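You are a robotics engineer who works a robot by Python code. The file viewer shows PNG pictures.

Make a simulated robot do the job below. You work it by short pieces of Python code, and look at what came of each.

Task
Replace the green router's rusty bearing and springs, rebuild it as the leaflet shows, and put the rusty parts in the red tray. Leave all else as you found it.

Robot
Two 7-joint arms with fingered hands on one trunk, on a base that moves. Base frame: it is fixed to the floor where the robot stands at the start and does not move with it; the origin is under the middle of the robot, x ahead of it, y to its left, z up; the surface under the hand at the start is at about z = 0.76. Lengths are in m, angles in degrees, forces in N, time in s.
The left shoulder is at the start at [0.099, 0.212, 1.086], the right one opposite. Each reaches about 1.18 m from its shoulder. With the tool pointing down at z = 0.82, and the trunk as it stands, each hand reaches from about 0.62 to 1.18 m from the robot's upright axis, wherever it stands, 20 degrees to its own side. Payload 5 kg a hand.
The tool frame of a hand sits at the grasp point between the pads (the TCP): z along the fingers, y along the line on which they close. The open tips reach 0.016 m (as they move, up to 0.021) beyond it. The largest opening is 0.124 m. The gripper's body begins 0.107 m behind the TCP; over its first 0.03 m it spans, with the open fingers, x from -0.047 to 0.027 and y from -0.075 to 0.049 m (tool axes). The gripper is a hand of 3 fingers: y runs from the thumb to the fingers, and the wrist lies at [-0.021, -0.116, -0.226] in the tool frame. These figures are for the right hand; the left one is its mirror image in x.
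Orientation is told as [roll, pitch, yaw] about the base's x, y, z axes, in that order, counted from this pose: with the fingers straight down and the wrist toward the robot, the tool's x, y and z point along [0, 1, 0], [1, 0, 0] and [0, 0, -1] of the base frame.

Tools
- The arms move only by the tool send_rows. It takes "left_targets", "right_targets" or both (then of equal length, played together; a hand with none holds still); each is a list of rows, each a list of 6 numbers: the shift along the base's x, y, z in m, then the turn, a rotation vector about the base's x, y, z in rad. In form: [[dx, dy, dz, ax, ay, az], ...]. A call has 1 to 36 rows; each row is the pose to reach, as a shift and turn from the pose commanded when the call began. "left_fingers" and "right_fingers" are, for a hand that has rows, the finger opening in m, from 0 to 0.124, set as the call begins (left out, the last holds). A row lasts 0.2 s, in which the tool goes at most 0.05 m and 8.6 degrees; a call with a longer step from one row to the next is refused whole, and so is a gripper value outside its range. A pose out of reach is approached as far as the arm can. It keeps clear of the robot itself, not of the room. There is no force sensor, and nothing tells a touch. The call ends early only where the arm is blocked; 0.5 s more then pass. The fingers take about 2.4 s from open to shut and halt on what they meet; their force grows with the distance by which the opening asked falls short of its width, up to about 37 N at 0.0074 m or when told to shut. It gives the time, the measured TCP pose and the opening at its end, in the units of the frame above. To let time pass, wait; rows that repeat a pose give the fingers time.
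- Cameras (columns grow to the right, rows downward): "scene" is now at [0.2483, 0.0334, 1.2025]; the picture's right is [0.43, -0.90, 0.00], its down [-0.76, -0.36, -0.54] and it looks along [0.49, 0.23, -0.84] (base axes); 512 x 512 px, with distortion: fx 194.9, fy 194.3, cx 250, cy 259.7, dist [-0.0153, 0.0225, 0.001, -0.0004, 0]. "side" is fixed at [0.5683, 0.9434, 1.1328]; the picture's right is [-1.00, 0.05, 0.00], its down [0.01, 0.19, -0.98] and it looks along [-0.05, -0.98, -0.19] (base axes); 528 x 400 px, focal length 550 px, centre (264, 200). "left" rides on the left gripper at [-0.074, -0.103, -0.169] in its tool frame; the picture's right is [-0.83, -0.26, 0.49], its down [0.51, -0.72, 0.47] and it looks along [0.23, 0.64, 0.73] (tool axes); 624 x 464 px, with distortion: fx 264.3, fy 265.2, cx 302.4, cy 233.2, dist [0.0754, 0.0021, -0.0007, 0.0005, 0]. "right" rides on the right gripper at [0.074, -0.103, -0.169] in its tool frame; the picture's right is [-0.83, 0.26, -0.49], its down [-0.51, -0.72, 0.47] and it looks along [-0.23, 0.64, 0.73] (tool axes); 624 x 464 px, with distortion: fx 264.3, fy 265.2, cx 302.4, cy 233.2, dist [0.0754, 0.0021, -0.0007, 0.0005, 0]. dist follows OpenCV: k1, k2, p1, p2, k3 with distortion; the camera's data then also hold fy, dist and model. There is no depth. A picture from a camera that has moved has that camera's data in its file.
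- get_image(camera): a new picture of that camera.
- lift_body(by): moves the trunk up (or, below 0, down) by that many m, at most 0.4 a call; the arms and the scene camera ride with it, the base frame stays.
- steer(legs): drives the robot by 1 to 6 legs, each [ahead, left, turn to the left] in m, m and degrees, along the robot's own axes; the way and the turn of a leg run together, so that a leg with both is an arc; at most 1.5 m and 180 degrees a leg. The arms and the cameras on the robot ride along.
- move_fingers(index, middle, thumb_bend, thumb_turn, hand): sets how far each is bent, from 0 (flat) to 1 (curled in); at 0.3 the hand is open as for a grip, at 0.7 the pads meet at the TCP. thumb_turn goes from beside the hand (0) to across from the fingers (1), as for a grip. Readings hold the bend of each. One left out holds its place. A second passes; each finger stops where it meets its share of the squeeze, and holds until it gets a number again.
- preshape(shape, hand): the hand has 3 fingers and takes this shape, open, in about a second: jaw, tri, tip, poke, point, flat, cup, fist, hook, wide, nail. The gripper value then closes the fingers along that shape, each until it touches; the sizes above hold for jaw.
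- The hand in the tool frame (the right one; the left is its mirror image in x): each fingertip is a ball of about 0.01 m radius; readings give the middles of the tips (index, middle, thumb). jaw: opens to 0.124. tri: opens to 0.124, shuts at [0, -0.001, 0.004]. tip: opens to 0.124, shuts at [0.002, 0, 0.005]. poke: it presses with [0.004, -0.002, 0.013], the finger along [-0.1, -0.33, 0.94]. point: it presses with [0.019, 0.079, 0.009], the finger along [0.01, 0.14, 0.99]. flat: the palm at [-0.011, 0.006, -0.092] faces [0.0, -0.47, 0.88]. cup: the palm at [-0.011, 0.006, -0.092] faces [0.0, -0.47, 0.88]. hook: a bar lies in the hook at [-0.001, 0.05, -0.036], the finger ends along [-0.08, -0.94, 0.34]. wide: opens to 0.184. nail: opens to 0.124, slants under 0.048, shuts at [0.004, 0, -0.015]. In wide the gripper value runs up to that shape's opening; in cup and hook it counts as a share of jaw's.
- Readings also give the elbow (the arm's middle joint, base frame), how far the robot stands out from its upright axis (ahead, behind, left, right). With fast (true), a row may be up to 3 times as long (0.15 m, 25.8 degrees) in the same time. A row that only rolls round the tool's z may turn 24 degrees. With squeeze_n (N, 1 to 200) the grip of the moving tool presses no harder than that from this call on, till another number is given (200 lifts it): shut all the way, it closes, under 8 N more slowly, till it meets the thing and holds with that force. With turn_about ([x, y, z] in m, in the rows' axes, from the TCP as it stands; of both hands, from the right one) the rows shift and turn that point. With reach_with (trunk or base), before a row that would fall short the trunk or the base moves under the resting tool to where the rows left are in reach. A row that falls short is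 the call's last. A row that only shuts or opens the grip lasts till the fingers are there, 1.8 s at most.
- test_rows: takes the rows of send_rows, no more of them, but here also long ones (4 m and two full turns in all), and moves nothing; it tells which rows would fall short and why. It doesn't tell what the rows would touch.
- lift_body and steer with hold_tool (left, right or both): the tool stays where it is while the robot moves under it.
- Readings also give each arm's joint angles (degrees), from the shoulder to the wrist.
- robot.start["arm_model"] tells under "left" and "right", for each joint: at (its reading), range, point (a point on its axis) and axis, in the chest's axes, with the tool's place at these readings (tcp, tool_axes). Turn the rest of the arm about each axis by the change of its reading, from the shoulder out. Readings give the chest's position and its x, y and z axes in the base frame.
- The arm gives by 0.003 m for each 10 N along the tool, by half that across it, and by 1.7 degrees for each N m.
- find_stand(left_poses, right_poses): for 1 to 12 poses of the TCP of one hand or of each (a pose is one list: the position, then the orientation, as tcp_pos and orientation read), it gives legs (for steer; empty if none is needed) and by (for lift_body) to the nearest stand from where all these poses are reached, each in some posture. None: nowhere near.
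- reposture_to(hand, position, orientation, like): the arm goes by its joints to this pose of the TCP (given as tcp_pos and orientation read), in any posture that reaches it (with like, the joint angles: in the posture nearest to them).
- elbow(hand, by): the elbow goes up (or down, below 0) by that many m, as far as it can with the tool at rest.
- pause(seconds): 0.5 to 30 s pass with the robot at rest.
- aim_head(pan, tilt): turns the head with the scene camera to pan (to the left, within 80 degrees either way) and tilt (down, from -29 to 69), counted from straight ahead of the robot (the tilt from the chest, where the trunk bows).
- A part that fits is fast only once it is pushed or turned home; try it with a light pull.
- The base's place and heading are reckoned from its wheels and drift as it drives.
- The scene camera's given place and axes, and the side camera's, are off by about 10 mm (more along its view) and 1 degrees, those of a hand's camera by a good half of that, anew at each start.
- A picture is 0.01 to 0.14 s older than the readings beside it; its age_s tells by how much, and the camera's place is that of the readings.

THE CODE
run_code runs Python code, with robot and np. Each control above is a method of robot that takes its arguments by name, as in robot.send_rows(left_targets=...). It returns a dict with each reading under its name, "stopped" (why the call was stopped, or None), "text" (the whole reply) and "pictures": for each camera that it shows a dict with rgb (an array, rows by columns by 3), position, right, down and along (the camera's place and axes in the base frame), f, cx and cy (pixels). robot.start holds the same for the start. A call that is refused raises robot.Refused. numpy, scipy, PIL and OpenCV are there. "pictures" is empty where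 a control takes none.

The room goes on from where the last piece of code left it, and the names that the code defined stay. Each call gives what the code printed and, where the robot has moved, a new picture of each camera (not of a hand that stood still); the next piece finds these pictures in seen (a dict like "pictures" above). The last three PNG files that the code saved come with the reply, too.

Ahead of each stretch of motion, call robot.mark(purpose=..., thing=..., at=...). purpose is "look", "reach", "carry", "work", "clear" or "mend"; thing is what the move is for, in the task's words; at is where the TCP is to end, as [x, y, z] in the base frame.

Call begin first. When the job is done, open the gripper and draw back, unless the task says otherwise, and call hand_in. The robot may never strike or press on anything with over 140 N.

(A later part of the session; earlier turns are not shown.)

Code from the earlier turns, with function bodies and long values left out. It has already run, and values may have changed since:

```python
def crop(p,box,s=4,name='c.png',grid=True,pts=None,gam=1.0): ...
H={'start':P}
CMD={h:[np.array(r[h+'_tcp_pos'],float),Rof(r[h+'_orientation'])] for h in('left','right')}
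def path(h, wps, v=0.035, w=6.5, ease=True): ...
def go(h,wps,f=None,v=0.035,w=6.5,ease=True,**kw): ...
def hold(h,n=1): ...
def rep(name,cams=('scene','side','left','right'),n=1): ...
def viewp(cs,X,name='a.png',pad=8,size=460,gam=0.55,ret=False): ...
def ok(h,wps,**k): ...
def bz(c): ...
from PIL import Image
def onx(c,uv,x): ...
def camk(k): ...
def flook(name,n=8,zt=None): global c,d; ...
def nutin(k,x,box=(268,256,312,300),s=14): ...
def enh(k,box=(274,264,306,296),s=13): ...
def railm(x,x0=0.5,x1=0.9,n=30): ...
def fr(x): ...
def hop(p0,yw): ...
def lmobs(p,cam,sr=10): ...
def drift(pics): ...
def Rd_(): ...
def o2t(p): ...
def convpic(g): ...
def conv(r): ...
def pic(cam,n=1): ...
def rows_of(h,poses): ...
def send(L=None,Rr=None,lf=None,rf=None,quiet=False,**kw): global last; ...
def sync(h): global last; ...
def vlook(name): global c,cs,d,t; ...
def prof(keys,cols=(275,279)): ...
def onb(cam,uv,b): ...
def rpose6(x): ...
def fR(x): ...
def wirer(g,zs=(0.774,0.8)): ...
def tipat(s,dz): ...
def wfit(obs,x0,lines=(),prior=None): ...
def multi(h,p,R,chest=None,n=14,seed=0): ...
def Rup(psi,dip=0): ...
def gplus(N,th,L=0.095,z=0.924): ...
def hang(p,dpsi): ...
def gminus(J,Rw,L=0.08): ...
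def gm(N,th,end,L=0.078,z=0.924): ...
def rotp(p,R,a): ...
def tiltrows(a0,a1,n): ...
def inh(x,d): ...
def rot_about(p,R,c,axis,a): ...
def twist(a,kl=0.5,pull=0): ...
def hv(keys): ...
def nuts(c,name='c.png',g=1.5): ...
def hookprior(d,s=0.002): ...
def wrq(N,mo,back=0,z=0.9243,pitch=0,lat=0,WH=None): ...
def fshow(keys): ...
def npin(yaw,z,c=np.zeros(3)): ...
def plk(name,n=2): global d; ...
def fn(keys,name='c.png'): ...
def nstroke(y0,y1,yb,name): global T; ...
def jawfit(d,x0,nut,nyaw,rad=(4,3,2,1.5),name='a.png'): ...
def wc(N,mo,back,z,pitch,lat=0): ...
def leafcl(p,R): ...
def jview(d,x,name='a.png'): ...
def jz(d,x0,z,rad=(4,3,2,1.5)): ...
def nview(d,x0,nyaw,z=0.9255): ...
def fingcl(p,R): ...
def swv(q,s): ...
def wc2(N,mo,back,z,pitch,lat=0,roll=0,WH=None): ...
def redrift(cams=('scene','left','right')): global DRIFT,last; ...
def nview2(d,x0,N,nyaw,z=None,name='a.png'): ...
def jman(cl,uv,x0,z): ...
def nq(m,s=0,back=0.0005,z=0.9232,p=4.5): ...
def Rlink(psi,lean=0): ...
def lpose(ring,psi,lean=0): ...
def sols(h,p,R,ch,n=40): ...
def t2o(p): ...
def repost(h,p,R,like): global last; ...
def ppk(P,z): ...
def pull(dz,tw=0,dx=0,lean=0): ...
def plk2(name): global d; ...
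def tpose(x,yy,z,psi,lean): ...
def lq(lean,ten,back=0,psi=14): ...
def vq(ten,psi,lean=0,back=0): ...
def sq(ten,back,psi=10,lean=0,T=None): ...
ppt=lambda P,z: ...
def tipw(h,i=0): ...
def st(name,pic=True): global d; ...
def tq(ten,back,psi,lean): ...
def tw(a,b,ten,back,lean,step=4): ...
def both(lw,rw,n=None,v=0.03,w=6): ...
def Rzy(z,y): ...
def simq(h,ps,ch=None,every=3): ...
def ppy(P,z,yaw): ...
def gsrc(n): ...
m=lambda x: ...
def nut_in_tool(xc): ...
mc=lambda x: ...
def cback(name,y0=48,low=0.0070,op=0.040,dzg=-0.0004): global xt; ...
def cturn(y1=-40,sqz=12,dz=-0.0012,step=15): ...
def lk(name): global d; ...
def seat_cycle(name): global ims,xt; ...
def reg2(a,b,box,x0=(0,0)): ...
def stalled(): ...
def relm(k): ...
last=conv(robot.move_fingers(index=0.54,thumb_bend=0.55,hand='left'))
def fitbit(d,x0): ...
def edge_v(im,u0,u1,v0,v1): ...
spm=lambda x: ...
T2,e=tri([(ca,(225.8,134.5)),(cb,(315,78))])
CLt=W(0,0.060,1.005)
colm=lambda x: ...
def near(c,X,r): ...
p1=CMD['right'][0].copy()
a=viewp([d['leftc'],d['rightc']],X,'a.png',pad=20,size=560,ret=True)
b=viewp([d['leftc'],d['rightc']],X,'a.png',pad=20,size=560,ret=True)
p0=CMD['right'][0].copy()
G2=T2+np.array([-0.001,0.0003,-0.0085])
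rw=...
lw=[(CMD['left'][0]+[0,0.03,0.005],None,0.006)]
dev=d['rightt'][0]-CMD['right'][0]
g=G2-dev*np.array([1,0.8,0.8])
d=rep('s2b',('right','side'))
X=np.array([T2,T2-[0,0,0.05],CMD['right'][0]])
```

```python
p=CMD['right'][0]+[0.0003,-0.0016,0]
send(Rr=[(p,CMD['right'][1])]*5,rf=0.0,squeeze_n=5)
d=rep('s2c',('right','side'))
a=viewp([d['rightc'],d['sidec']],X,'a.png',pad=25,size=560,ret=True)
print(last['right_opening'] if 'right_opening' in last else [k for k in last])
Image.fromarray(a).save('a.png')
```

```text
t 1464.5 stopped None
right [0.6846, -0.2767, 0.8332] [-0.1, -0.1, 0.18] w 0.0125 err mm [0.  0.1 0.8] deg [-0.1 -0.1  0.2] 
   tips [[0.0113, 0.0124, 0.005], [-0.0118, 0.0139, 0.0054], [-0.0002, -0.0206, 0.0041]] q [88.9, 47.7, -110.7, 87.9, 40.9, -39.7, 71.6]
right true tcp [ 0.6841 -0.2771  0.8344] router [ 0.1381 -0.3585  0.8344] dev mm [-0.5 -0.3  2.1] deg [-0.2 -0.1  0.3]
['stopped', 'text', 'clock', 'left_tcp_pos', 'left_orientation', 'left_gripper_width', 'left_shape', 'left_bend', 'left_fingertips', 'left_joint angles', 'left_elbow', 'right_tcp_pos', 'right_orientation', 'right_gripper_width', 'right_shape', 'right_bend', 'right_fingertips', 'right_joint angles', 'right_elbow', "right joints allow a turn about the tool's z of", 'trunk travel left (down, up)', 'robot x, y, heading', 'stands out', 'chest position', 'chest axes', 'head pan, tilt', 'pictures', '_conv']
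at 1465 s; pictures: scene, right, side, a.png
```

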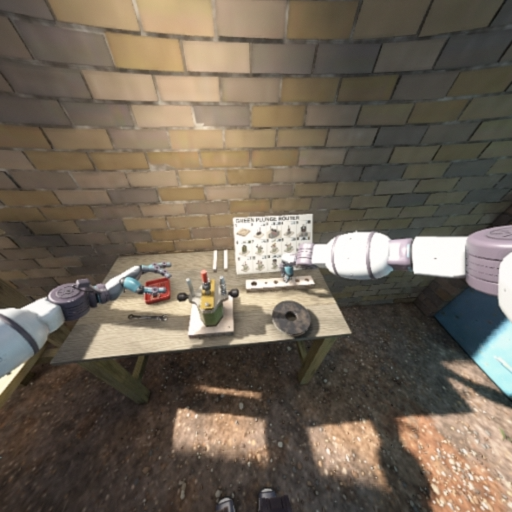

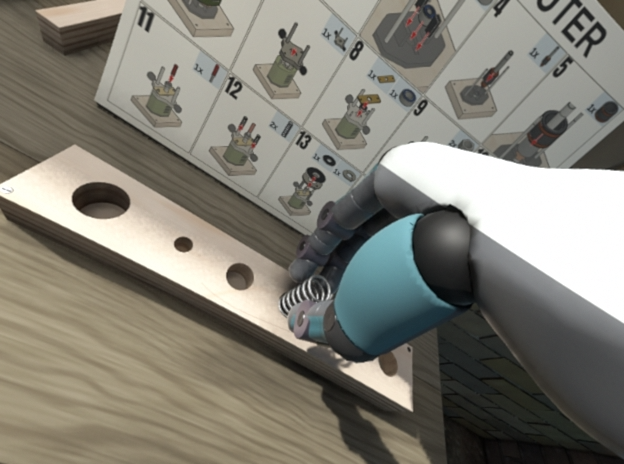

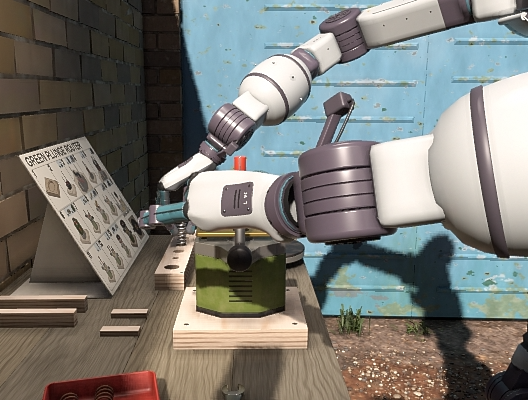

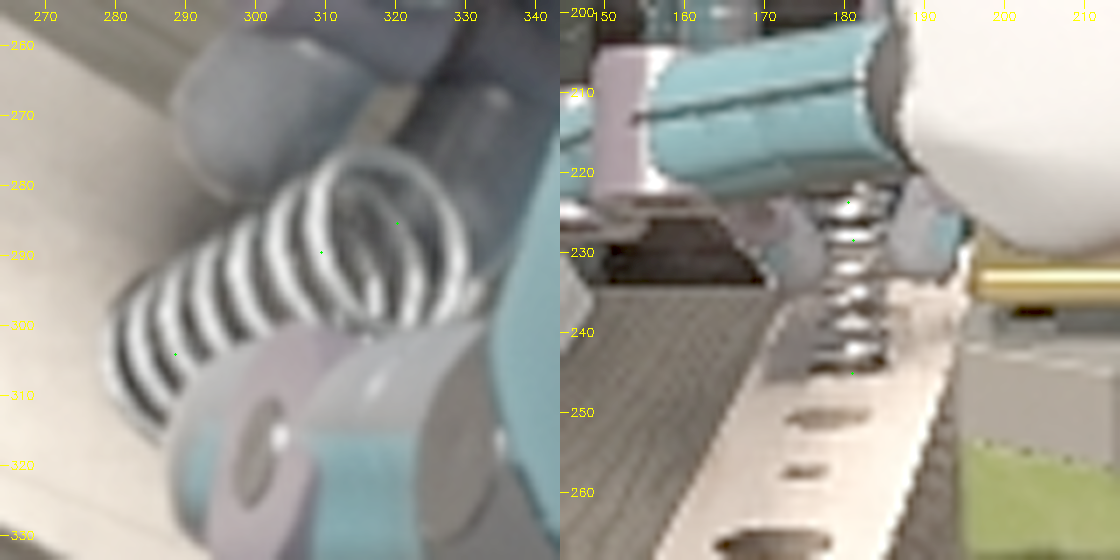

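```python
p0=CMD['right'][0].copy()
tg=np.array([0.5583,0.1445,1.080])
rw=[(p0+[0,0,0.028],None,0.006),(p0+[0,0,0.06],None,0.02),(np.array([0.66,-0.16,1.03]),None),(np.array([0.615,0.03,1.105]),None),(np.array([0.585,0.12,1.105]),None,0.03),(tg+[0,0,0.015],None,0.02),(tg,None,0.012)]
assert ok('right',rw)
ps=path('right',rw,v=0.035)
r=simq('right',ps); 
try: print(r if len(str(r))<1500 else str(r)[-1500:])
except: pass
robot.mark(purpose='carry',thing='second new spring onto the left column',at=[0.558,0.144,0.967])
send(Rr=ps)
d=rep('s2d')
X=np.array([CLt,CLt+[0,0,0.085],CLt-[0,0,0.02]])
viewp([d['leftc'],d['rightc'],d['sidec']],X,'a.png',pad=20,size=560)
```

```text
0 [ 0.685 -0.277  0.834] [  88.   48. -109.   88.   41.  -41.   71.] e 0.0000 mg 38 wrist [ 0.57 -0.3   1.06] elb [ 0.27 -0.54  1.28] [0.243 0.468]
3 [ 0.685 -0.277  0.85 ] [  86.   49. -104.   89.   42.  -43.   67.] e 0.0000 mg 43 wrist [ 0.57 -0.3   1.08] elb [ 0.26 -0.55  1.27] [0.251 0.465]
6 [ 0.685 -0.277  0.886] [  86.   51. -100.   92.   44.  -47.   64.] e 0.0000 mg 47 wrist [ 0.57 -0.3   1.11] elb [ 0.25 -0.56  1.28] [0.271 0.475]
9 [ 0.672 -0.217  0.962] [ 89.  50. -96.  99.  46. -57.  65.] e 0.0000 mg 45 wrist [ 0.56 -0.24  1.19] elb [ 0.26 -0.55  1.29] [0.268 0.488]
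12 [ 0.657 -0.147  1.035] [ 92.  46. -92. 105.  48. -67.  68.] e 0.0000 mg 39 wrist [ 0.54 -0.17  1.26] elb [ 0.29 -0.53  1.31] [0.27  0.497]
15 [ 0.635 -0.053  1.072] [ 94.  38. -90. 107.  48. -76.  75.] e 0.0000 mg 37 wrist [ 0.52 -0.07  1.3 ] elb [ 0.33 -0.47  1.32] [0.248 0.495]
18 [0.612 0.039 1.105] [ 97.  29. -89. 106.  50. -82.  80.] e 0.0000 mg 33 wrist [0.5  0.02 1.33] elb [ 0.37 -0.41  1.34] [0.25  0.502]
21 [0.583 0.122 1.104] [ 98.  20. -91. 104.  50. -86.  87.] e 0.0000 mg 29 wrist [0.47 0.1  1.33] elb [ 0.39 -0.34  1.34] [0.249 0.448]
24 [0.558 0.144 1.084] [ 98.  18. -94. 106.  49. -87.  91.] e 0.0000 mg 28 wrist [0.44 0.12 1.31] elb [ 0.4  -0.32  1.34] [0.237 0.431]
25 [0.558 0.144 1.08 ] [ 98.  17. -94. 106.  49. -86.  92.] e 0.0000 mg 29 wrist [0.44 0.12 1.31] elb [ 0.4  -0.32  1.34] [0.234 0.431]
[ 97.8977  17.4904 -94.1597 105.6188  48.9833 -86.0972  91.6166]
t 1470.1 stopped None
right [0.5586, 0.144, 1.0809] [-0.1, -0.1, 0.18] w 0.0125 err mm [ 0.3 -0.5  0.9] deg [-0.1 -0.1  0.2] 
   tips [[0.0124, 0.0141, 0.0054], [-0.0118, 0.0139, 0.0054], [0.0, -0.019, 0.0034]] q [105.1, 16.5, -102.2, 105.6, 53.5, -80.1, 96.1]
left true tcp [0.5656 0.2345 0.9837] router [0.0059 0.1497 0.9837] dev mm [-0.4 -0.5  2.1] deg [-0.   0.   0.2]
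right true tcp [0.5588 0.1439 1.0803] router [0.0015 0.059  1.0803] dev mm [ 0.5 -0.6  0.3] deg [-0.1 -0.1  0.2]
at 1470 s; pictures: scene, right, side, a.png
```

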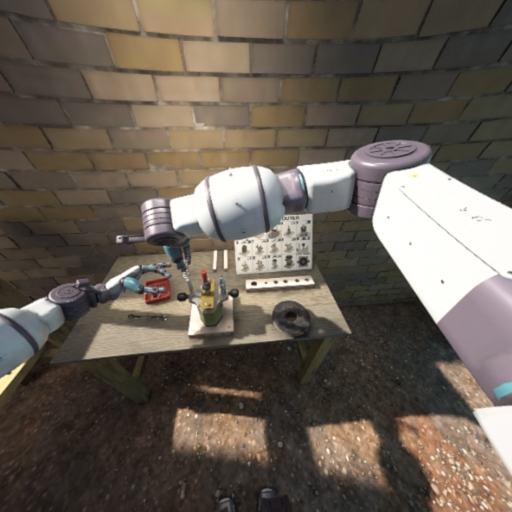

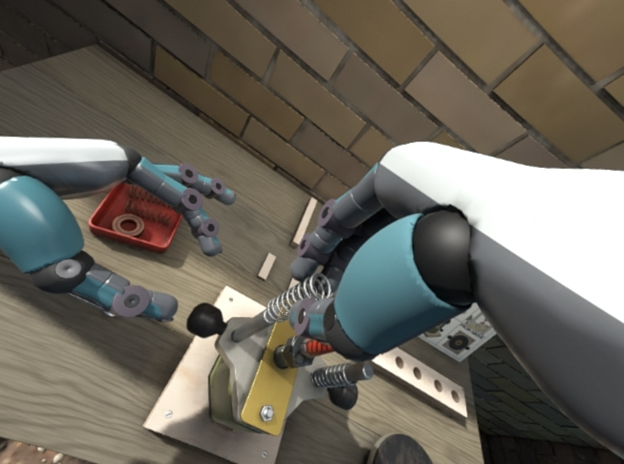

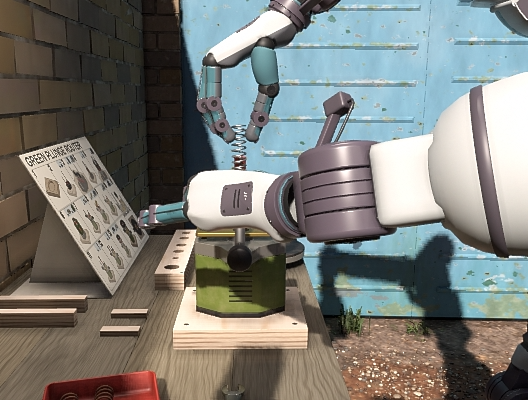

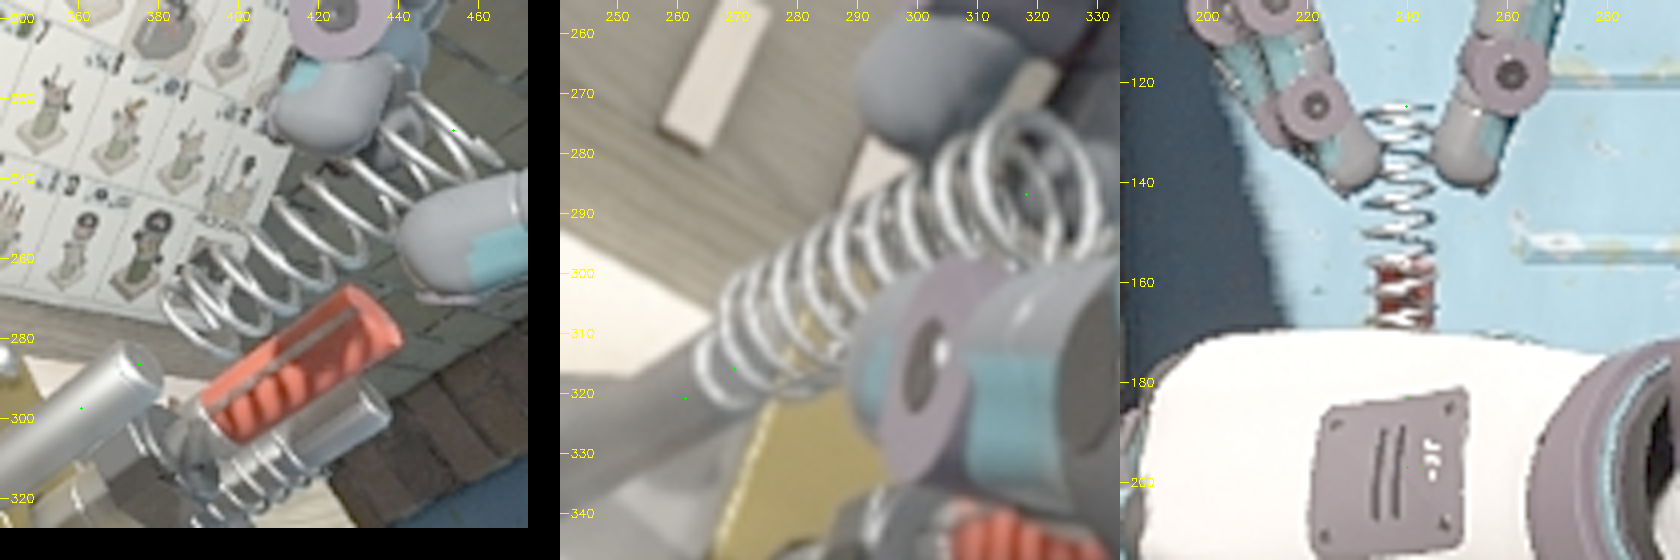

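```python
def ringz(c,r,n=24):
    a=np.linspace(0,2*np.pi,n,endpoint=False);return np.array(c)+np.c_[r*np.cos(a),r*np.sin(a),0*a]
tp=d['rightt'][0]
F=tp+[-0.0006,-0.0003,-0.0595];Tt=tp+[-0.0006,-0.0003,0.0085]
P=np.vstack([ringz(F,0.0095),ringz(CLt,0.0078,16),ringz(CLt-[0,0,0.03],0.0078,16)])
viewp([d['leftc'],d['rightc']],P,'a.png',pad=8,size=820)
P=np.vstack([ringz(F,0.0095),ringz(Tt,0.0095)])
viewp([d['leftc'],d['rightc']],P,'b.png',pad=8,size=820)
print(F,CLt)
```

```text
[0.5582 0.1436 1.0208] [0.5573 0.145  1.005 ]
at 1470 s; pictures: a.png, b.png
```

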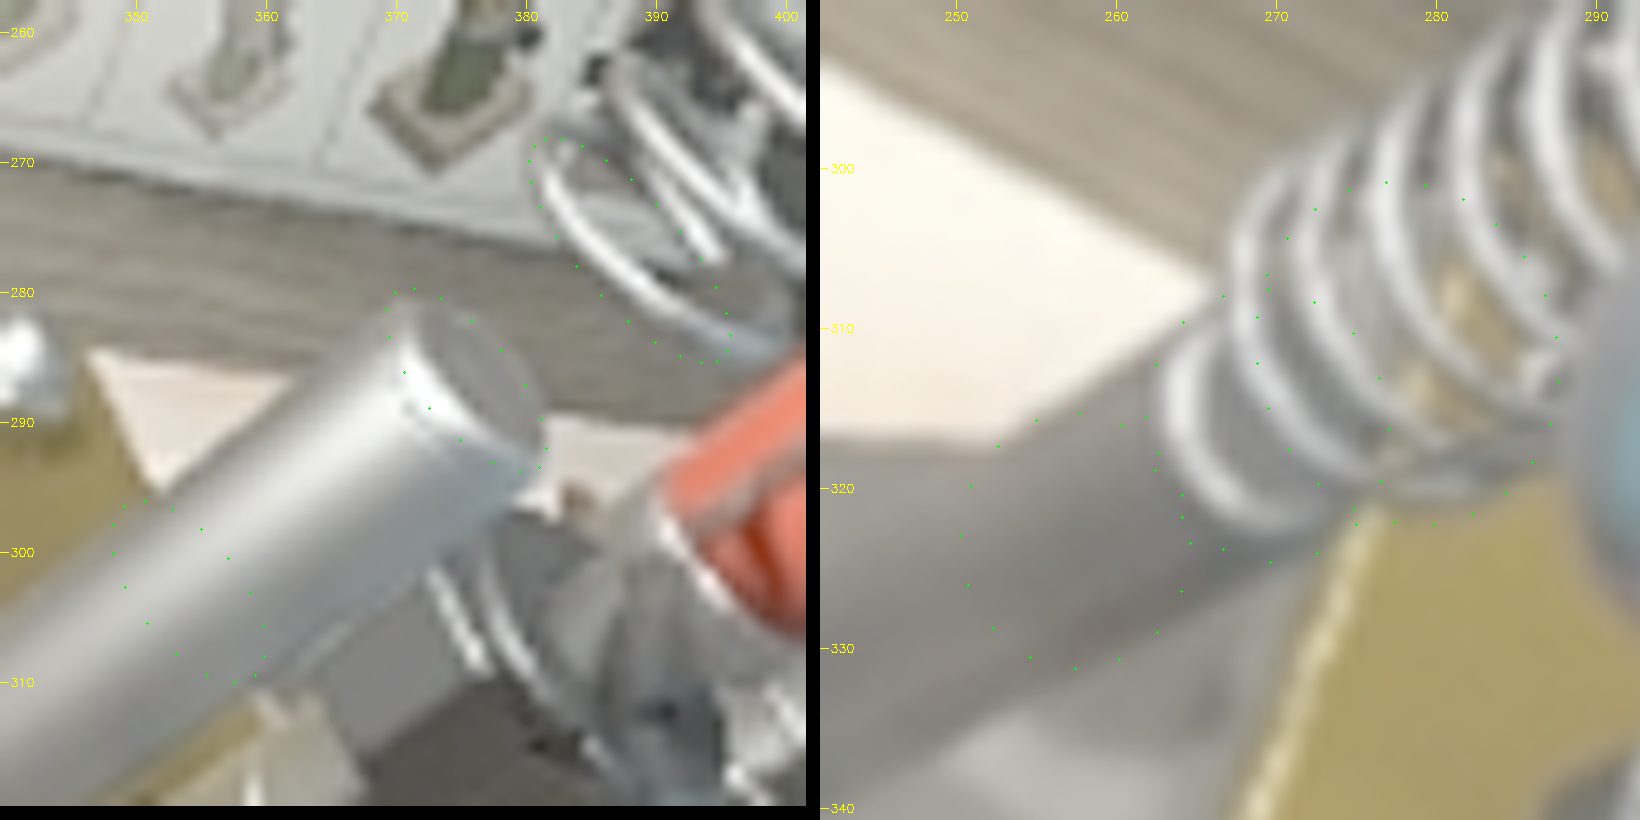

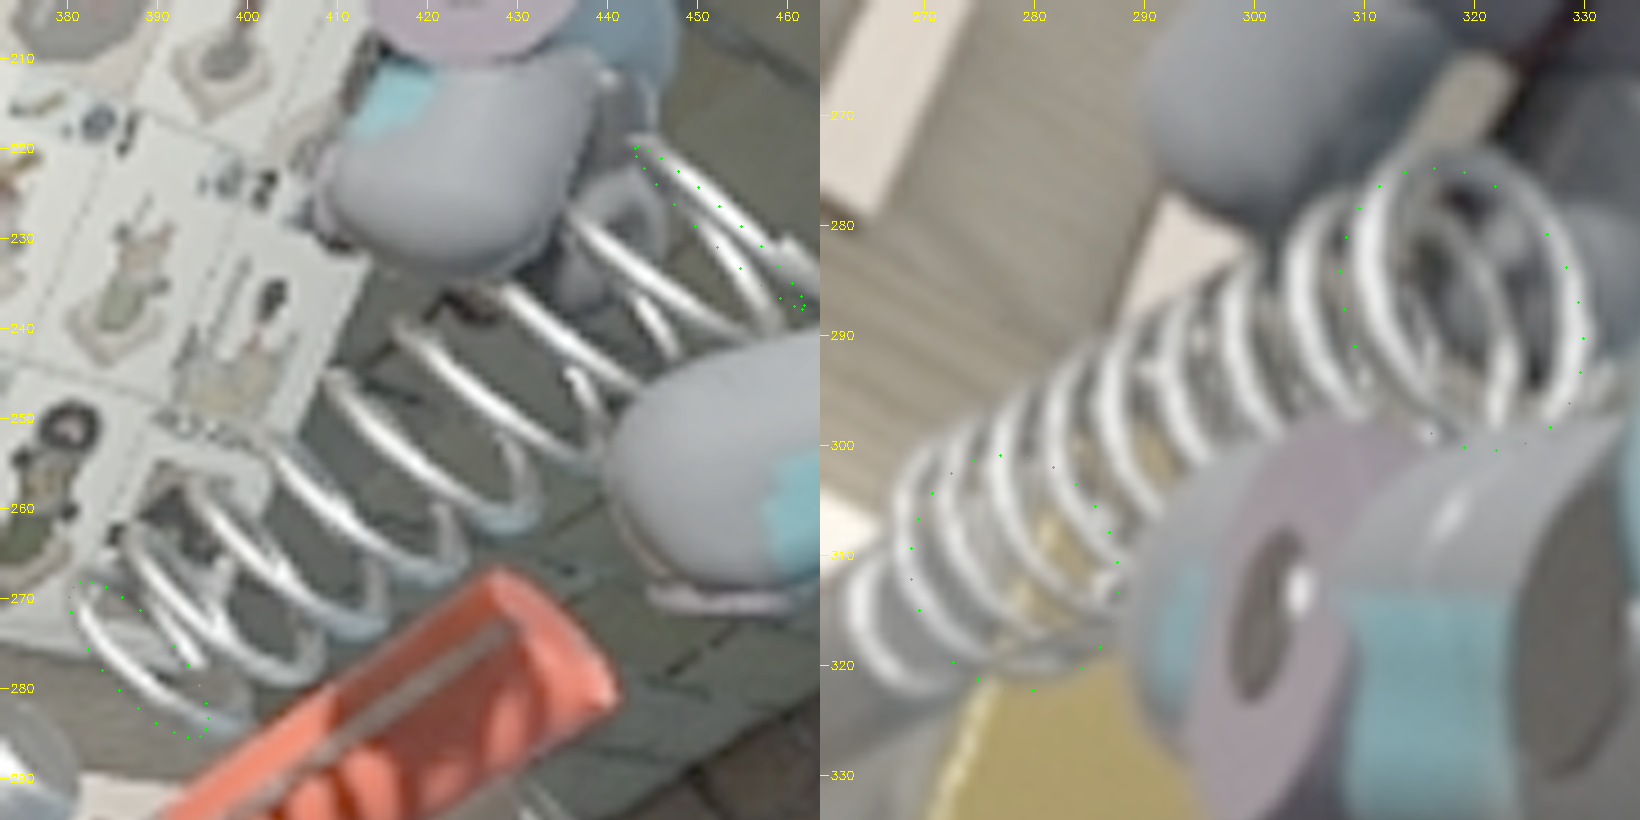

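```python
p0=CMD['right'][0].copy()
go('right',[(p0+[0.0006,-0.002,-0.006],None),(p0+[0.0006,-0.002,-0.013],None)],v=0.004)
d=rep('s2e',('left','right'))
tp=d['rightt'][0]
F=tp+[-0.0015,0.0025,-0.0585]
P=np.vstack([ringz(F,0.0095),ringz(CLt-[0,0,0.015],0.0078,16)])
viewp([d['leftc'],d['rightc']],P,'a.png',pad=10,size=820)
print(F)
```

```text
t 1471.8 stopped None
right [0.5597, 0.1417, 1.0684] [-0.1, -0.1, 0.18] w 0.0128 err mm [ 0.8 -0.8  1.4] deg [-0.1 -0.1  0.2] 
   tips [[0.0124, 0.0141, 0.0054], [-0.0118, 0.0139, 0.0054], [0.0, -0.019, 0.0034]] q [104.6, 16.6, -103.2, 105.3, 52.7, -79.2, 96.5]
left true tcp [0.5656 0.2346 0.9835] router [0.0058 0.1498 0.9835] dev mm [-0.4 -0.4  1.9] deg [-0.1  0.1  0.2]
right true tcp [0.5607 0.1416 1.0682] router [0.0035 0.0567 1.0682] dev mm [ 1.8 -0.9  1.2] deg [-0.1 -0.1  0.2]
[0.5592 0.1441 1.0097]
at 1472 s; pictures: scene, right, side, a.png
```

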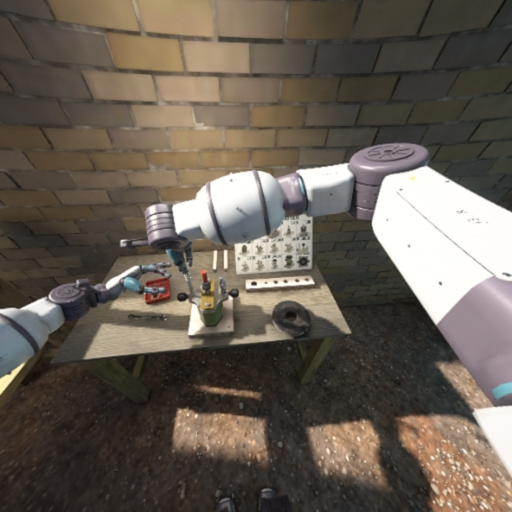

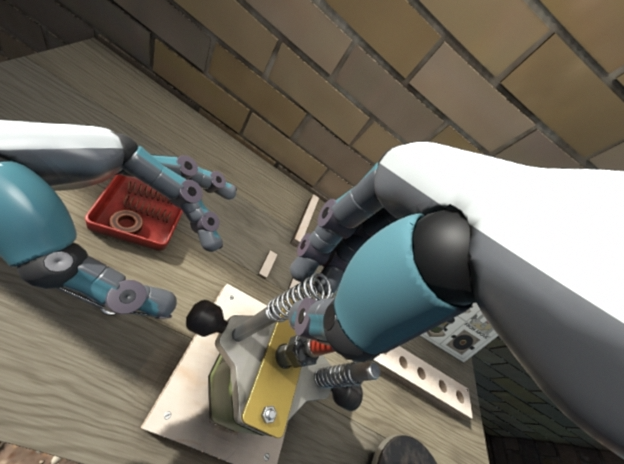

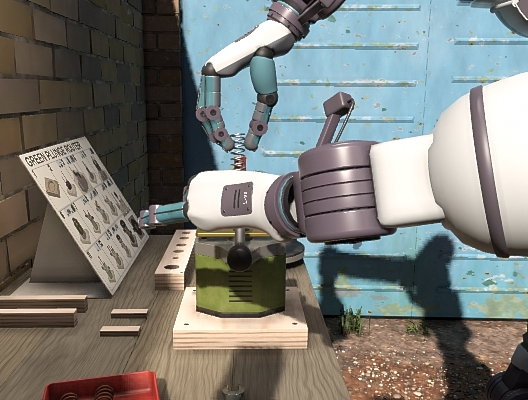

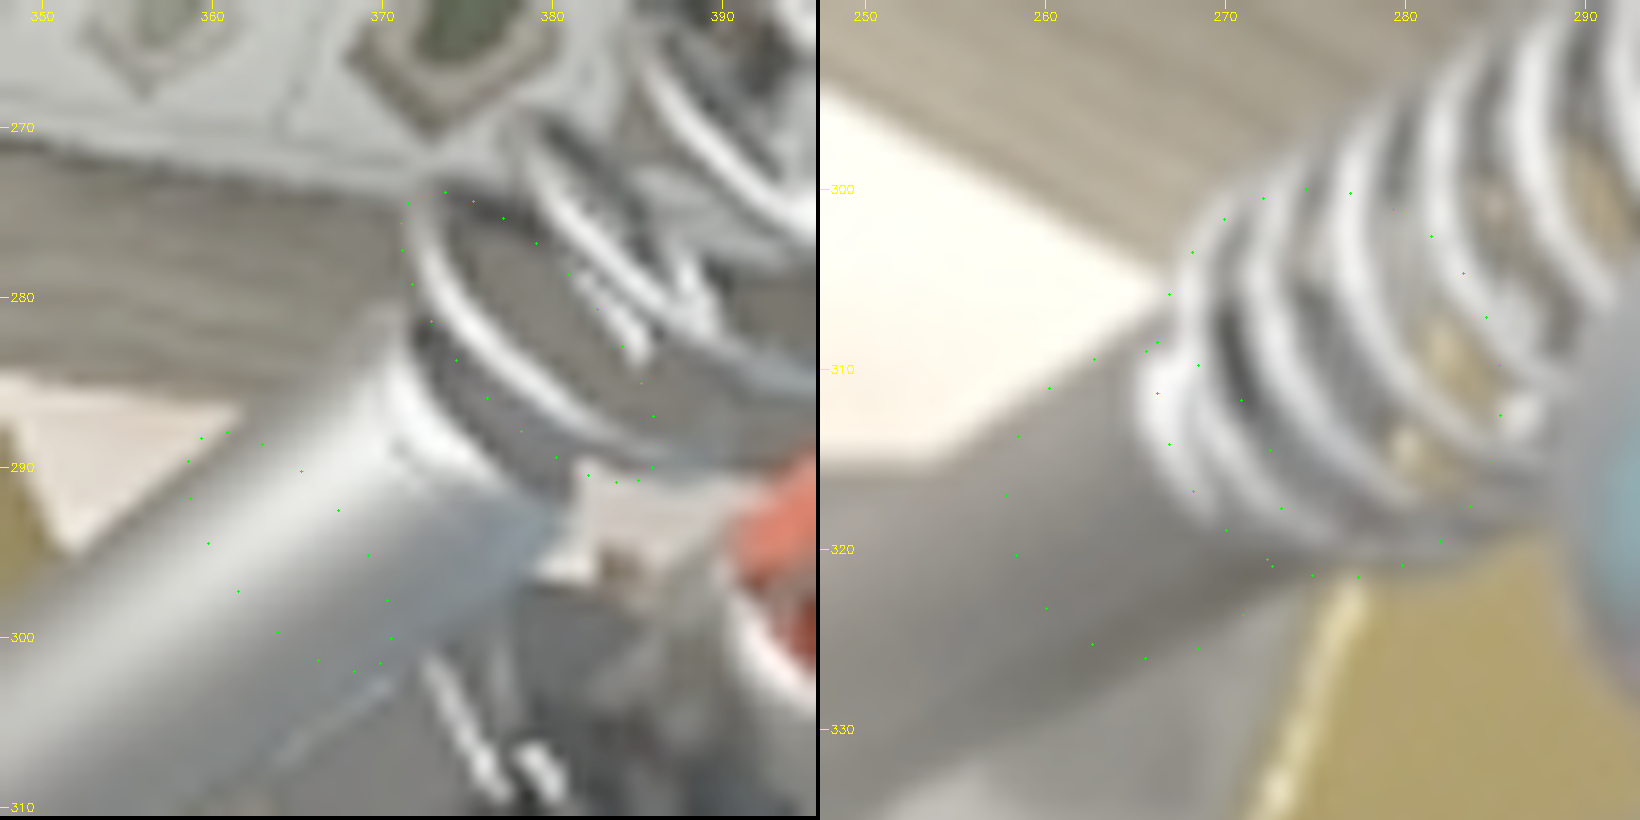

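```python
p0=CMD['right'][0].copy();R0=CMD['right'][1]
p1=p0+[-0.0011,-0.0004,-0.001]
send(Rr=[(p1,R0)]+[(p1+[0,0,-0.002*(i+1)],R0) for i in range(7)])
d=rep('s2f',('left','right'))
tp=d['rightt'][0]
F=tp+[-0.0015,0.0025,-0.0585];Tt=tp+[-0.0006,-0.0003,0.0085]
P=np.vstack([ringz(F,0.0095),ringz(Tt,0.0095)])
viewp([d['leftc'],d['rightc']],P,'a.png',pad=12,size=820)
```

```text
t 1473.7 stopped None
right [0.5575, 0.141, 1.0526] [-0.1, -0.1, 0.18] w 0.0139 err mm [-0.3 -1.1  0.6] deg [-0.1 -0.1  0.2] 
   tips [[0.0124, 0.0141, 0.0054], [-0.0118, 0.0139, 0.0054], [0.0, -0.019, 0.0034]] q [103.4, 16.4, -103.7, 105.4, 51.3, -79.1, 97.3]
left true tcp [0.5655 0.2347 0.9835] router [0.0058 0.1499 0.9835] dev mm [-0.5 -0.3  1.9] deg [-0.1  0.   0.2]
right true tcp [0.5572 0.1421 1.0527] router [-0.0001  0.0572  1.0527] dev mm [-0.6  0.   0.7] deg [-0.1 -0.2  0.2]
at 1474 s; pictures: scene, right, side, a.png
```

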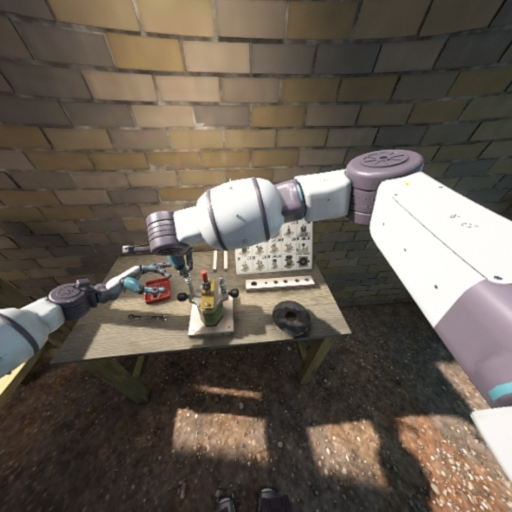

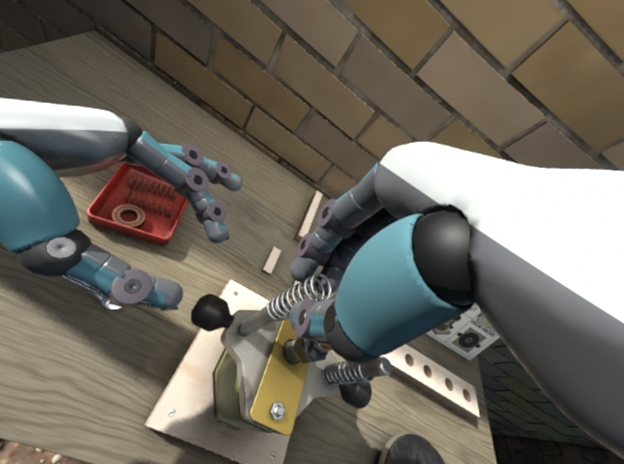

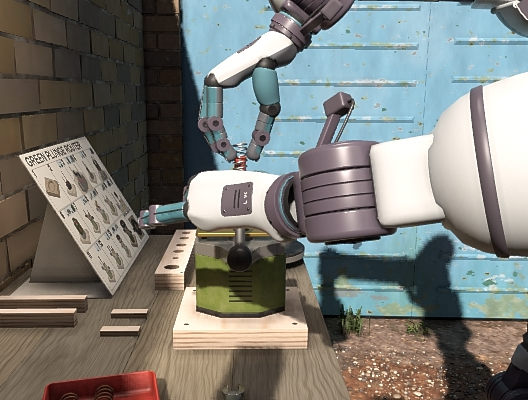

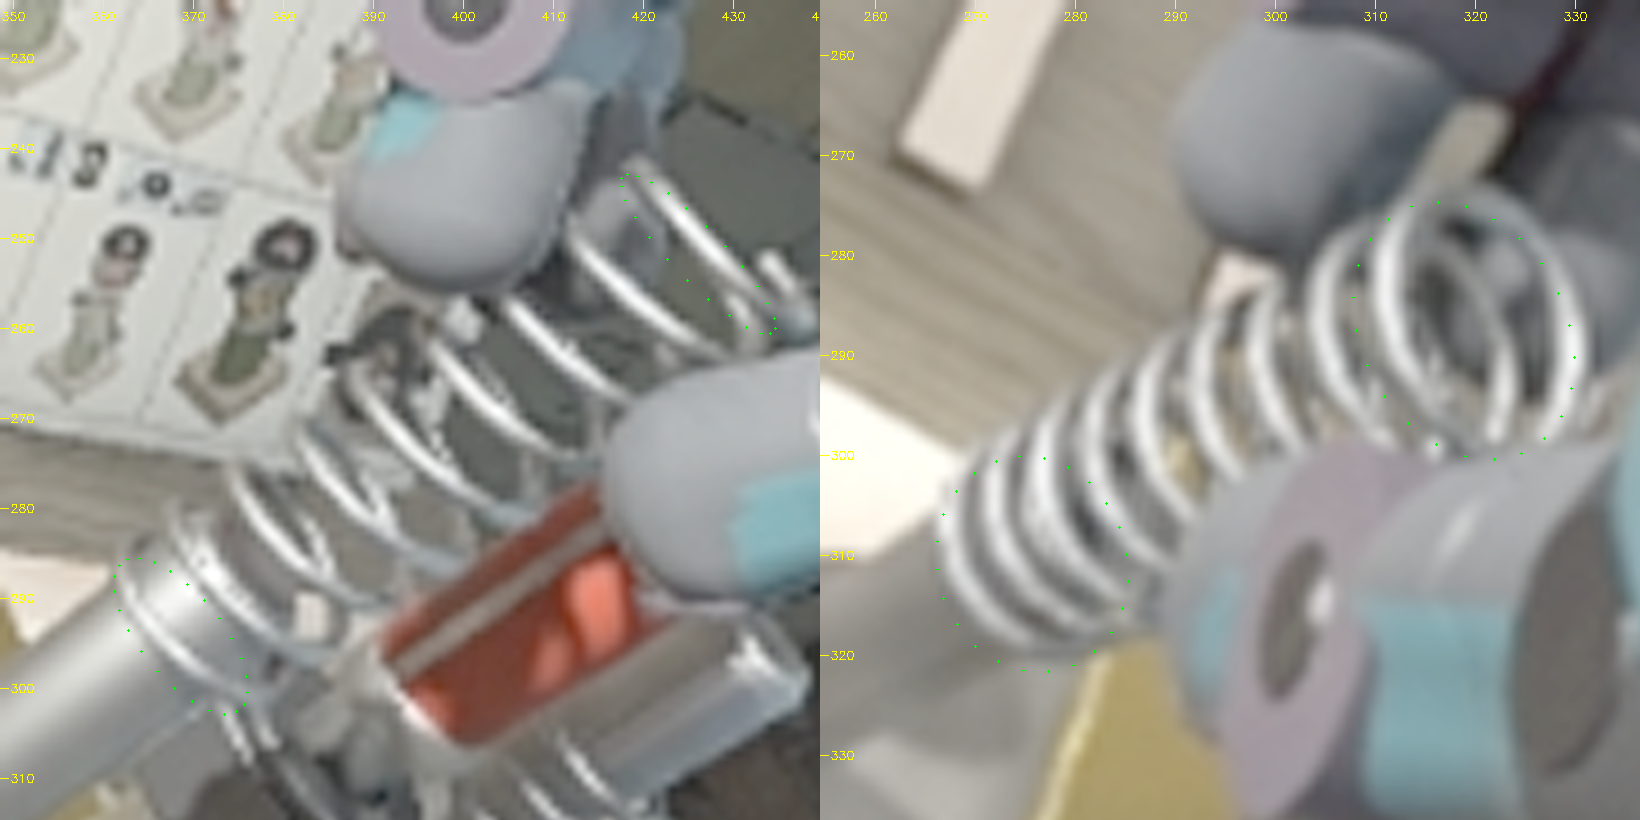

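```python
p0=CMD['right'][0].copy()
wps=[(p0+[0.0003,0.002,-0.045],None),(np.r_[p0[:2]+[0.0003,0.002],0.966],None)]
assert ok('right',wps)
go('right',wps,v=0.006)
d=rep('s2g',('left','right'))
X=np.array([CLt,CLt-[0,0,0.1]])
viewp([d['leftc'],d['rightc']],X,'a.png',pad=22,size=760)
```

```text
t 1478.0 stopped None
right [0.5567, 0.1443, 0.9673] [-0.1, -0.1, 0.18] w 0.0131 err mm [-1.4  0.2  1.3] deg [-0.1 -0.1  0.2] 
   tips [[0.0124, 0.0141, 0.0054], [-0.0135, 0.014, 0.0053], [0.0, -0.019, 0.0034]] q [98.1, 14.7, -108.2, 102.1, 44.7, -75.5, 100.3]
left true tcp [0.5653 0.2344 0.9837] router [0.0055 0.1497 0.9837] dev mm [-0.7 -0.6  2.1] deg [-0.   0.1  0.2]
right true tcp [0.5586 0.1436 0.9656] router [0.0013 0.0586 0.9656] dev mm [ 0.5 -0.5 -0.4] deg [-0.2 -0.2  0.3]
at 1478 s; pictures: scene, right, side, a.png
```

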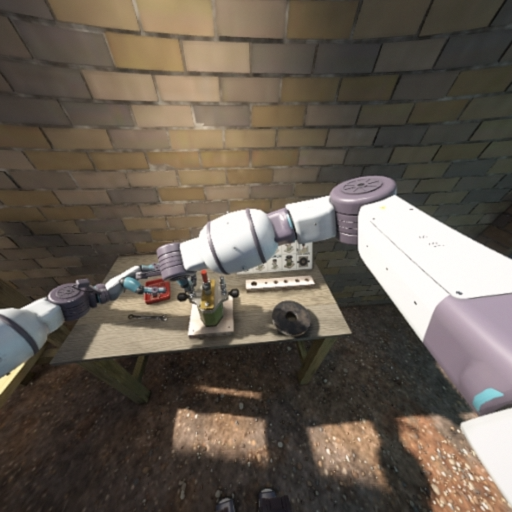

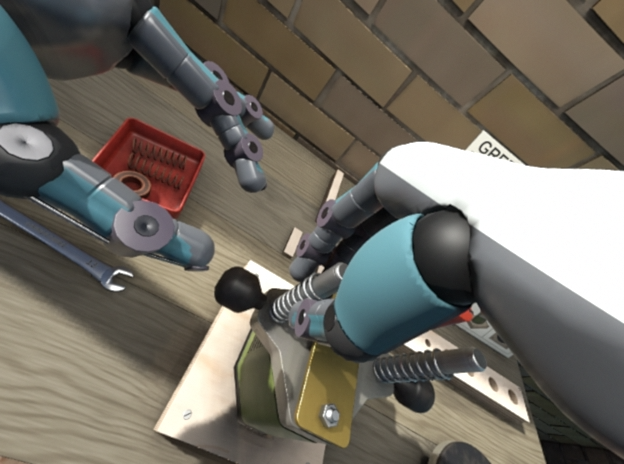

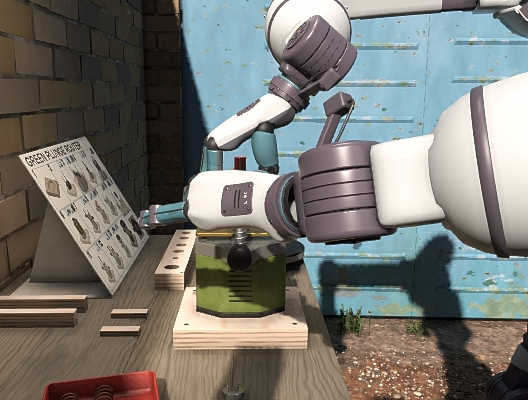

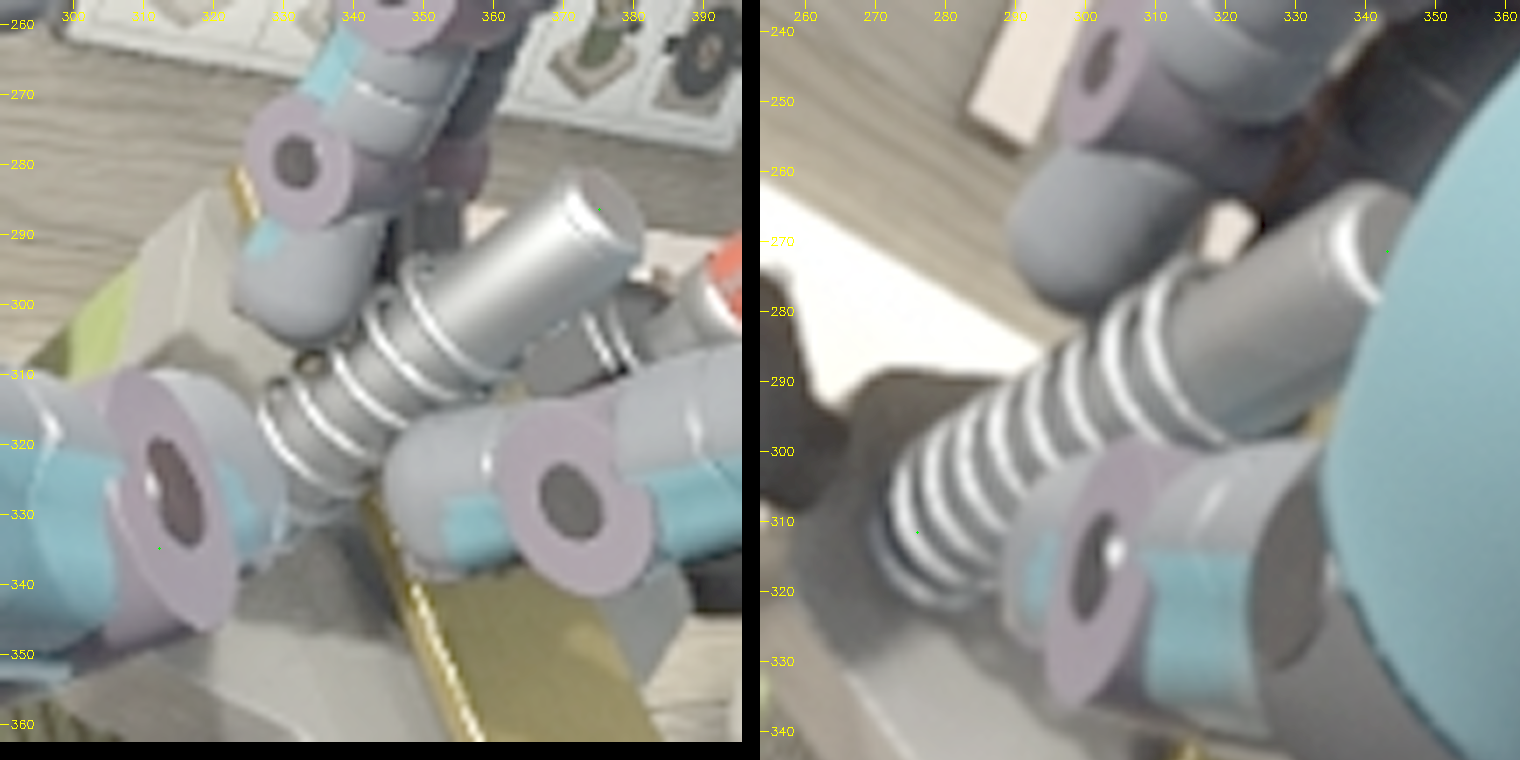

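```python
ims=[crop(H[k]['side'],(150,90,330,240),4,None,gam=0.7) for k in('g3','g5')]
Image.fromarray(np.hstack(ims)).save('a.png')
Image.fromarray(np.vstack([np.hstack([H[k]['left']['rgb'],H[k]['right']['rgb']]) for k in('g5','g8','g9')])).save('b.png')
crop(H['s2b']['right'],(260,110,380,230),8,'c.png')
for k in('g3','g5','g6','g7','g8','g9'):
    r=H[k]['r'];print(k,r['chest position'],r['left_joint angles'],r['right_joint angles'],r['robot x, y, heading'],r['left_shape'],r['left_gripper_width'],r['right_gripper_width'],r['left_fingertips'],r['right_fingertips'])
print(last['chest position'],last['trunk travel left (down, up)'],last['left_shape'],last['right_shape'])
```

```text
g3 [-0.0054, 0.0005, 1.0968] [74.5, 50.9, -14.4, 130.2, 71.8, -80.9, 64.4] [99.0, 42.9, -48.6, 132.9, -124.0, 79.4, -88.3] [-0.087, -0.0026, -0.0] tip 0.0768 0.0789 [[0.0003, 0.0484, 0.0049], [0.0128, -0.0036, -0.0571], [0.0015, -0.0505, 0.0031]] [[0.0002, 0.0488, 0.0051], [-0.0131, -0.0036, -0.0566], [-0.0009, -0.05, 0.0043]]
g5 [-0.0045, -0.0003, 1.0963] [86.1, 49.3, -15.9, 127.4, 76.5, -87.6, 67.6] [106.8, 40.3, -45.6, 130.1, -116.6, 84.9, -87.8] [-0.087, -0.0026, 0.1] tip 0.0791 0.0761 [[-0.0004, 0.0487, 0.0047], [0.0128, -0.0036, -0.0571], [0.0004, -0.0493, 0.0043]] [[0.0, 0.0488, 0.0054], [-0.0131, -0.0036, -0.0566], [-0.0001, -0.0493, 0.0036]]
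g6 [-0.0036, -0.0003, 1.0958] [96.4, 16.3, -56.2, 129.2, 37.6, -92.4, 98.0] [76.5, 102.8, -41.1, 127.5, -68.5, 33.7, -144.1] [-0.0869, -0.0026, -0.0] tip 0.0754 0.079 [[0.0, 0.0481, 0.0051], [0.0128, -0.0036, -0.0571], [0.0005, -0.0505, 0.0028]] [[-0.0002, 0.0482, 0.0051], [-0.0131, -0.0036, -0.0566], [-0.0006, -0.0501, 0.0041]]
g7 [-0.0037, -0.0001, 1.096] [121.5, 25.3, -98.2, 134.5, 28.2, -79.5, 140.4] [71.8, 92.9, -48.1, 123.3, -67.0, 31.1, -162.3] [-0.0869, -0.0026, 0.1] tip 0.0801 0.0769 [[0.0005, 0.0489, 0.0048], [0.0128, -0.0036, -0.0571], [0.0002, -0.0503, 0.0039]] [[0.0, 0.0485, 0.005], [-0.0131, -0.0036, -0.0566], [-0.0006, -0.0501, 0.0041]]
g8 [-0.0041, 0.0, 1.0963] [116.6, 25.0, -103.2, 132.1, 19.8, -77.4, 141.9] [67.7, 90.1, -51.2, 121.2, -69.0, 26.2, -166.2] [-0.087, -0.0026, 0.1] tip 0.0754 0.0818 [[-0.0011, 0.0486, 0.005], [0.0128, -0.0036, -0.0571], [-0.0004, -0.0493, 0.0034]] [[0.0, 0.0485, 0.005], [-0.0131, -0.0036, -0.0566], [0.0015, -0.05, 0.0034]]
g9 [-0.0045, 0.0002, 1.0972] [123.2, 28.7, -97.3, 138.1, 29.9, -79.7, 140.2] [83.2, 94.1, -57.0, 120.9, -61.6, 34.6, -167.2] [-0.0869, -0.0026, 0.1] tip 0.0781 0.0762 [[-0.0002, 0.0481, 0.0049], [0.0128, -0.0036, -0.0571], [-0.0001, -0.0503, 0.0043]] [[0.0, 0.0485, 0.005], [-0.0131, -0.0036, -0.0566], [0.0, -0.0503, 0.0032]]
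[-0.0904, 0.0001, 1.3683] [-0.547, 0.016] fingers tri
at 1478 s; pictures: a.png, b.png, c.png
```

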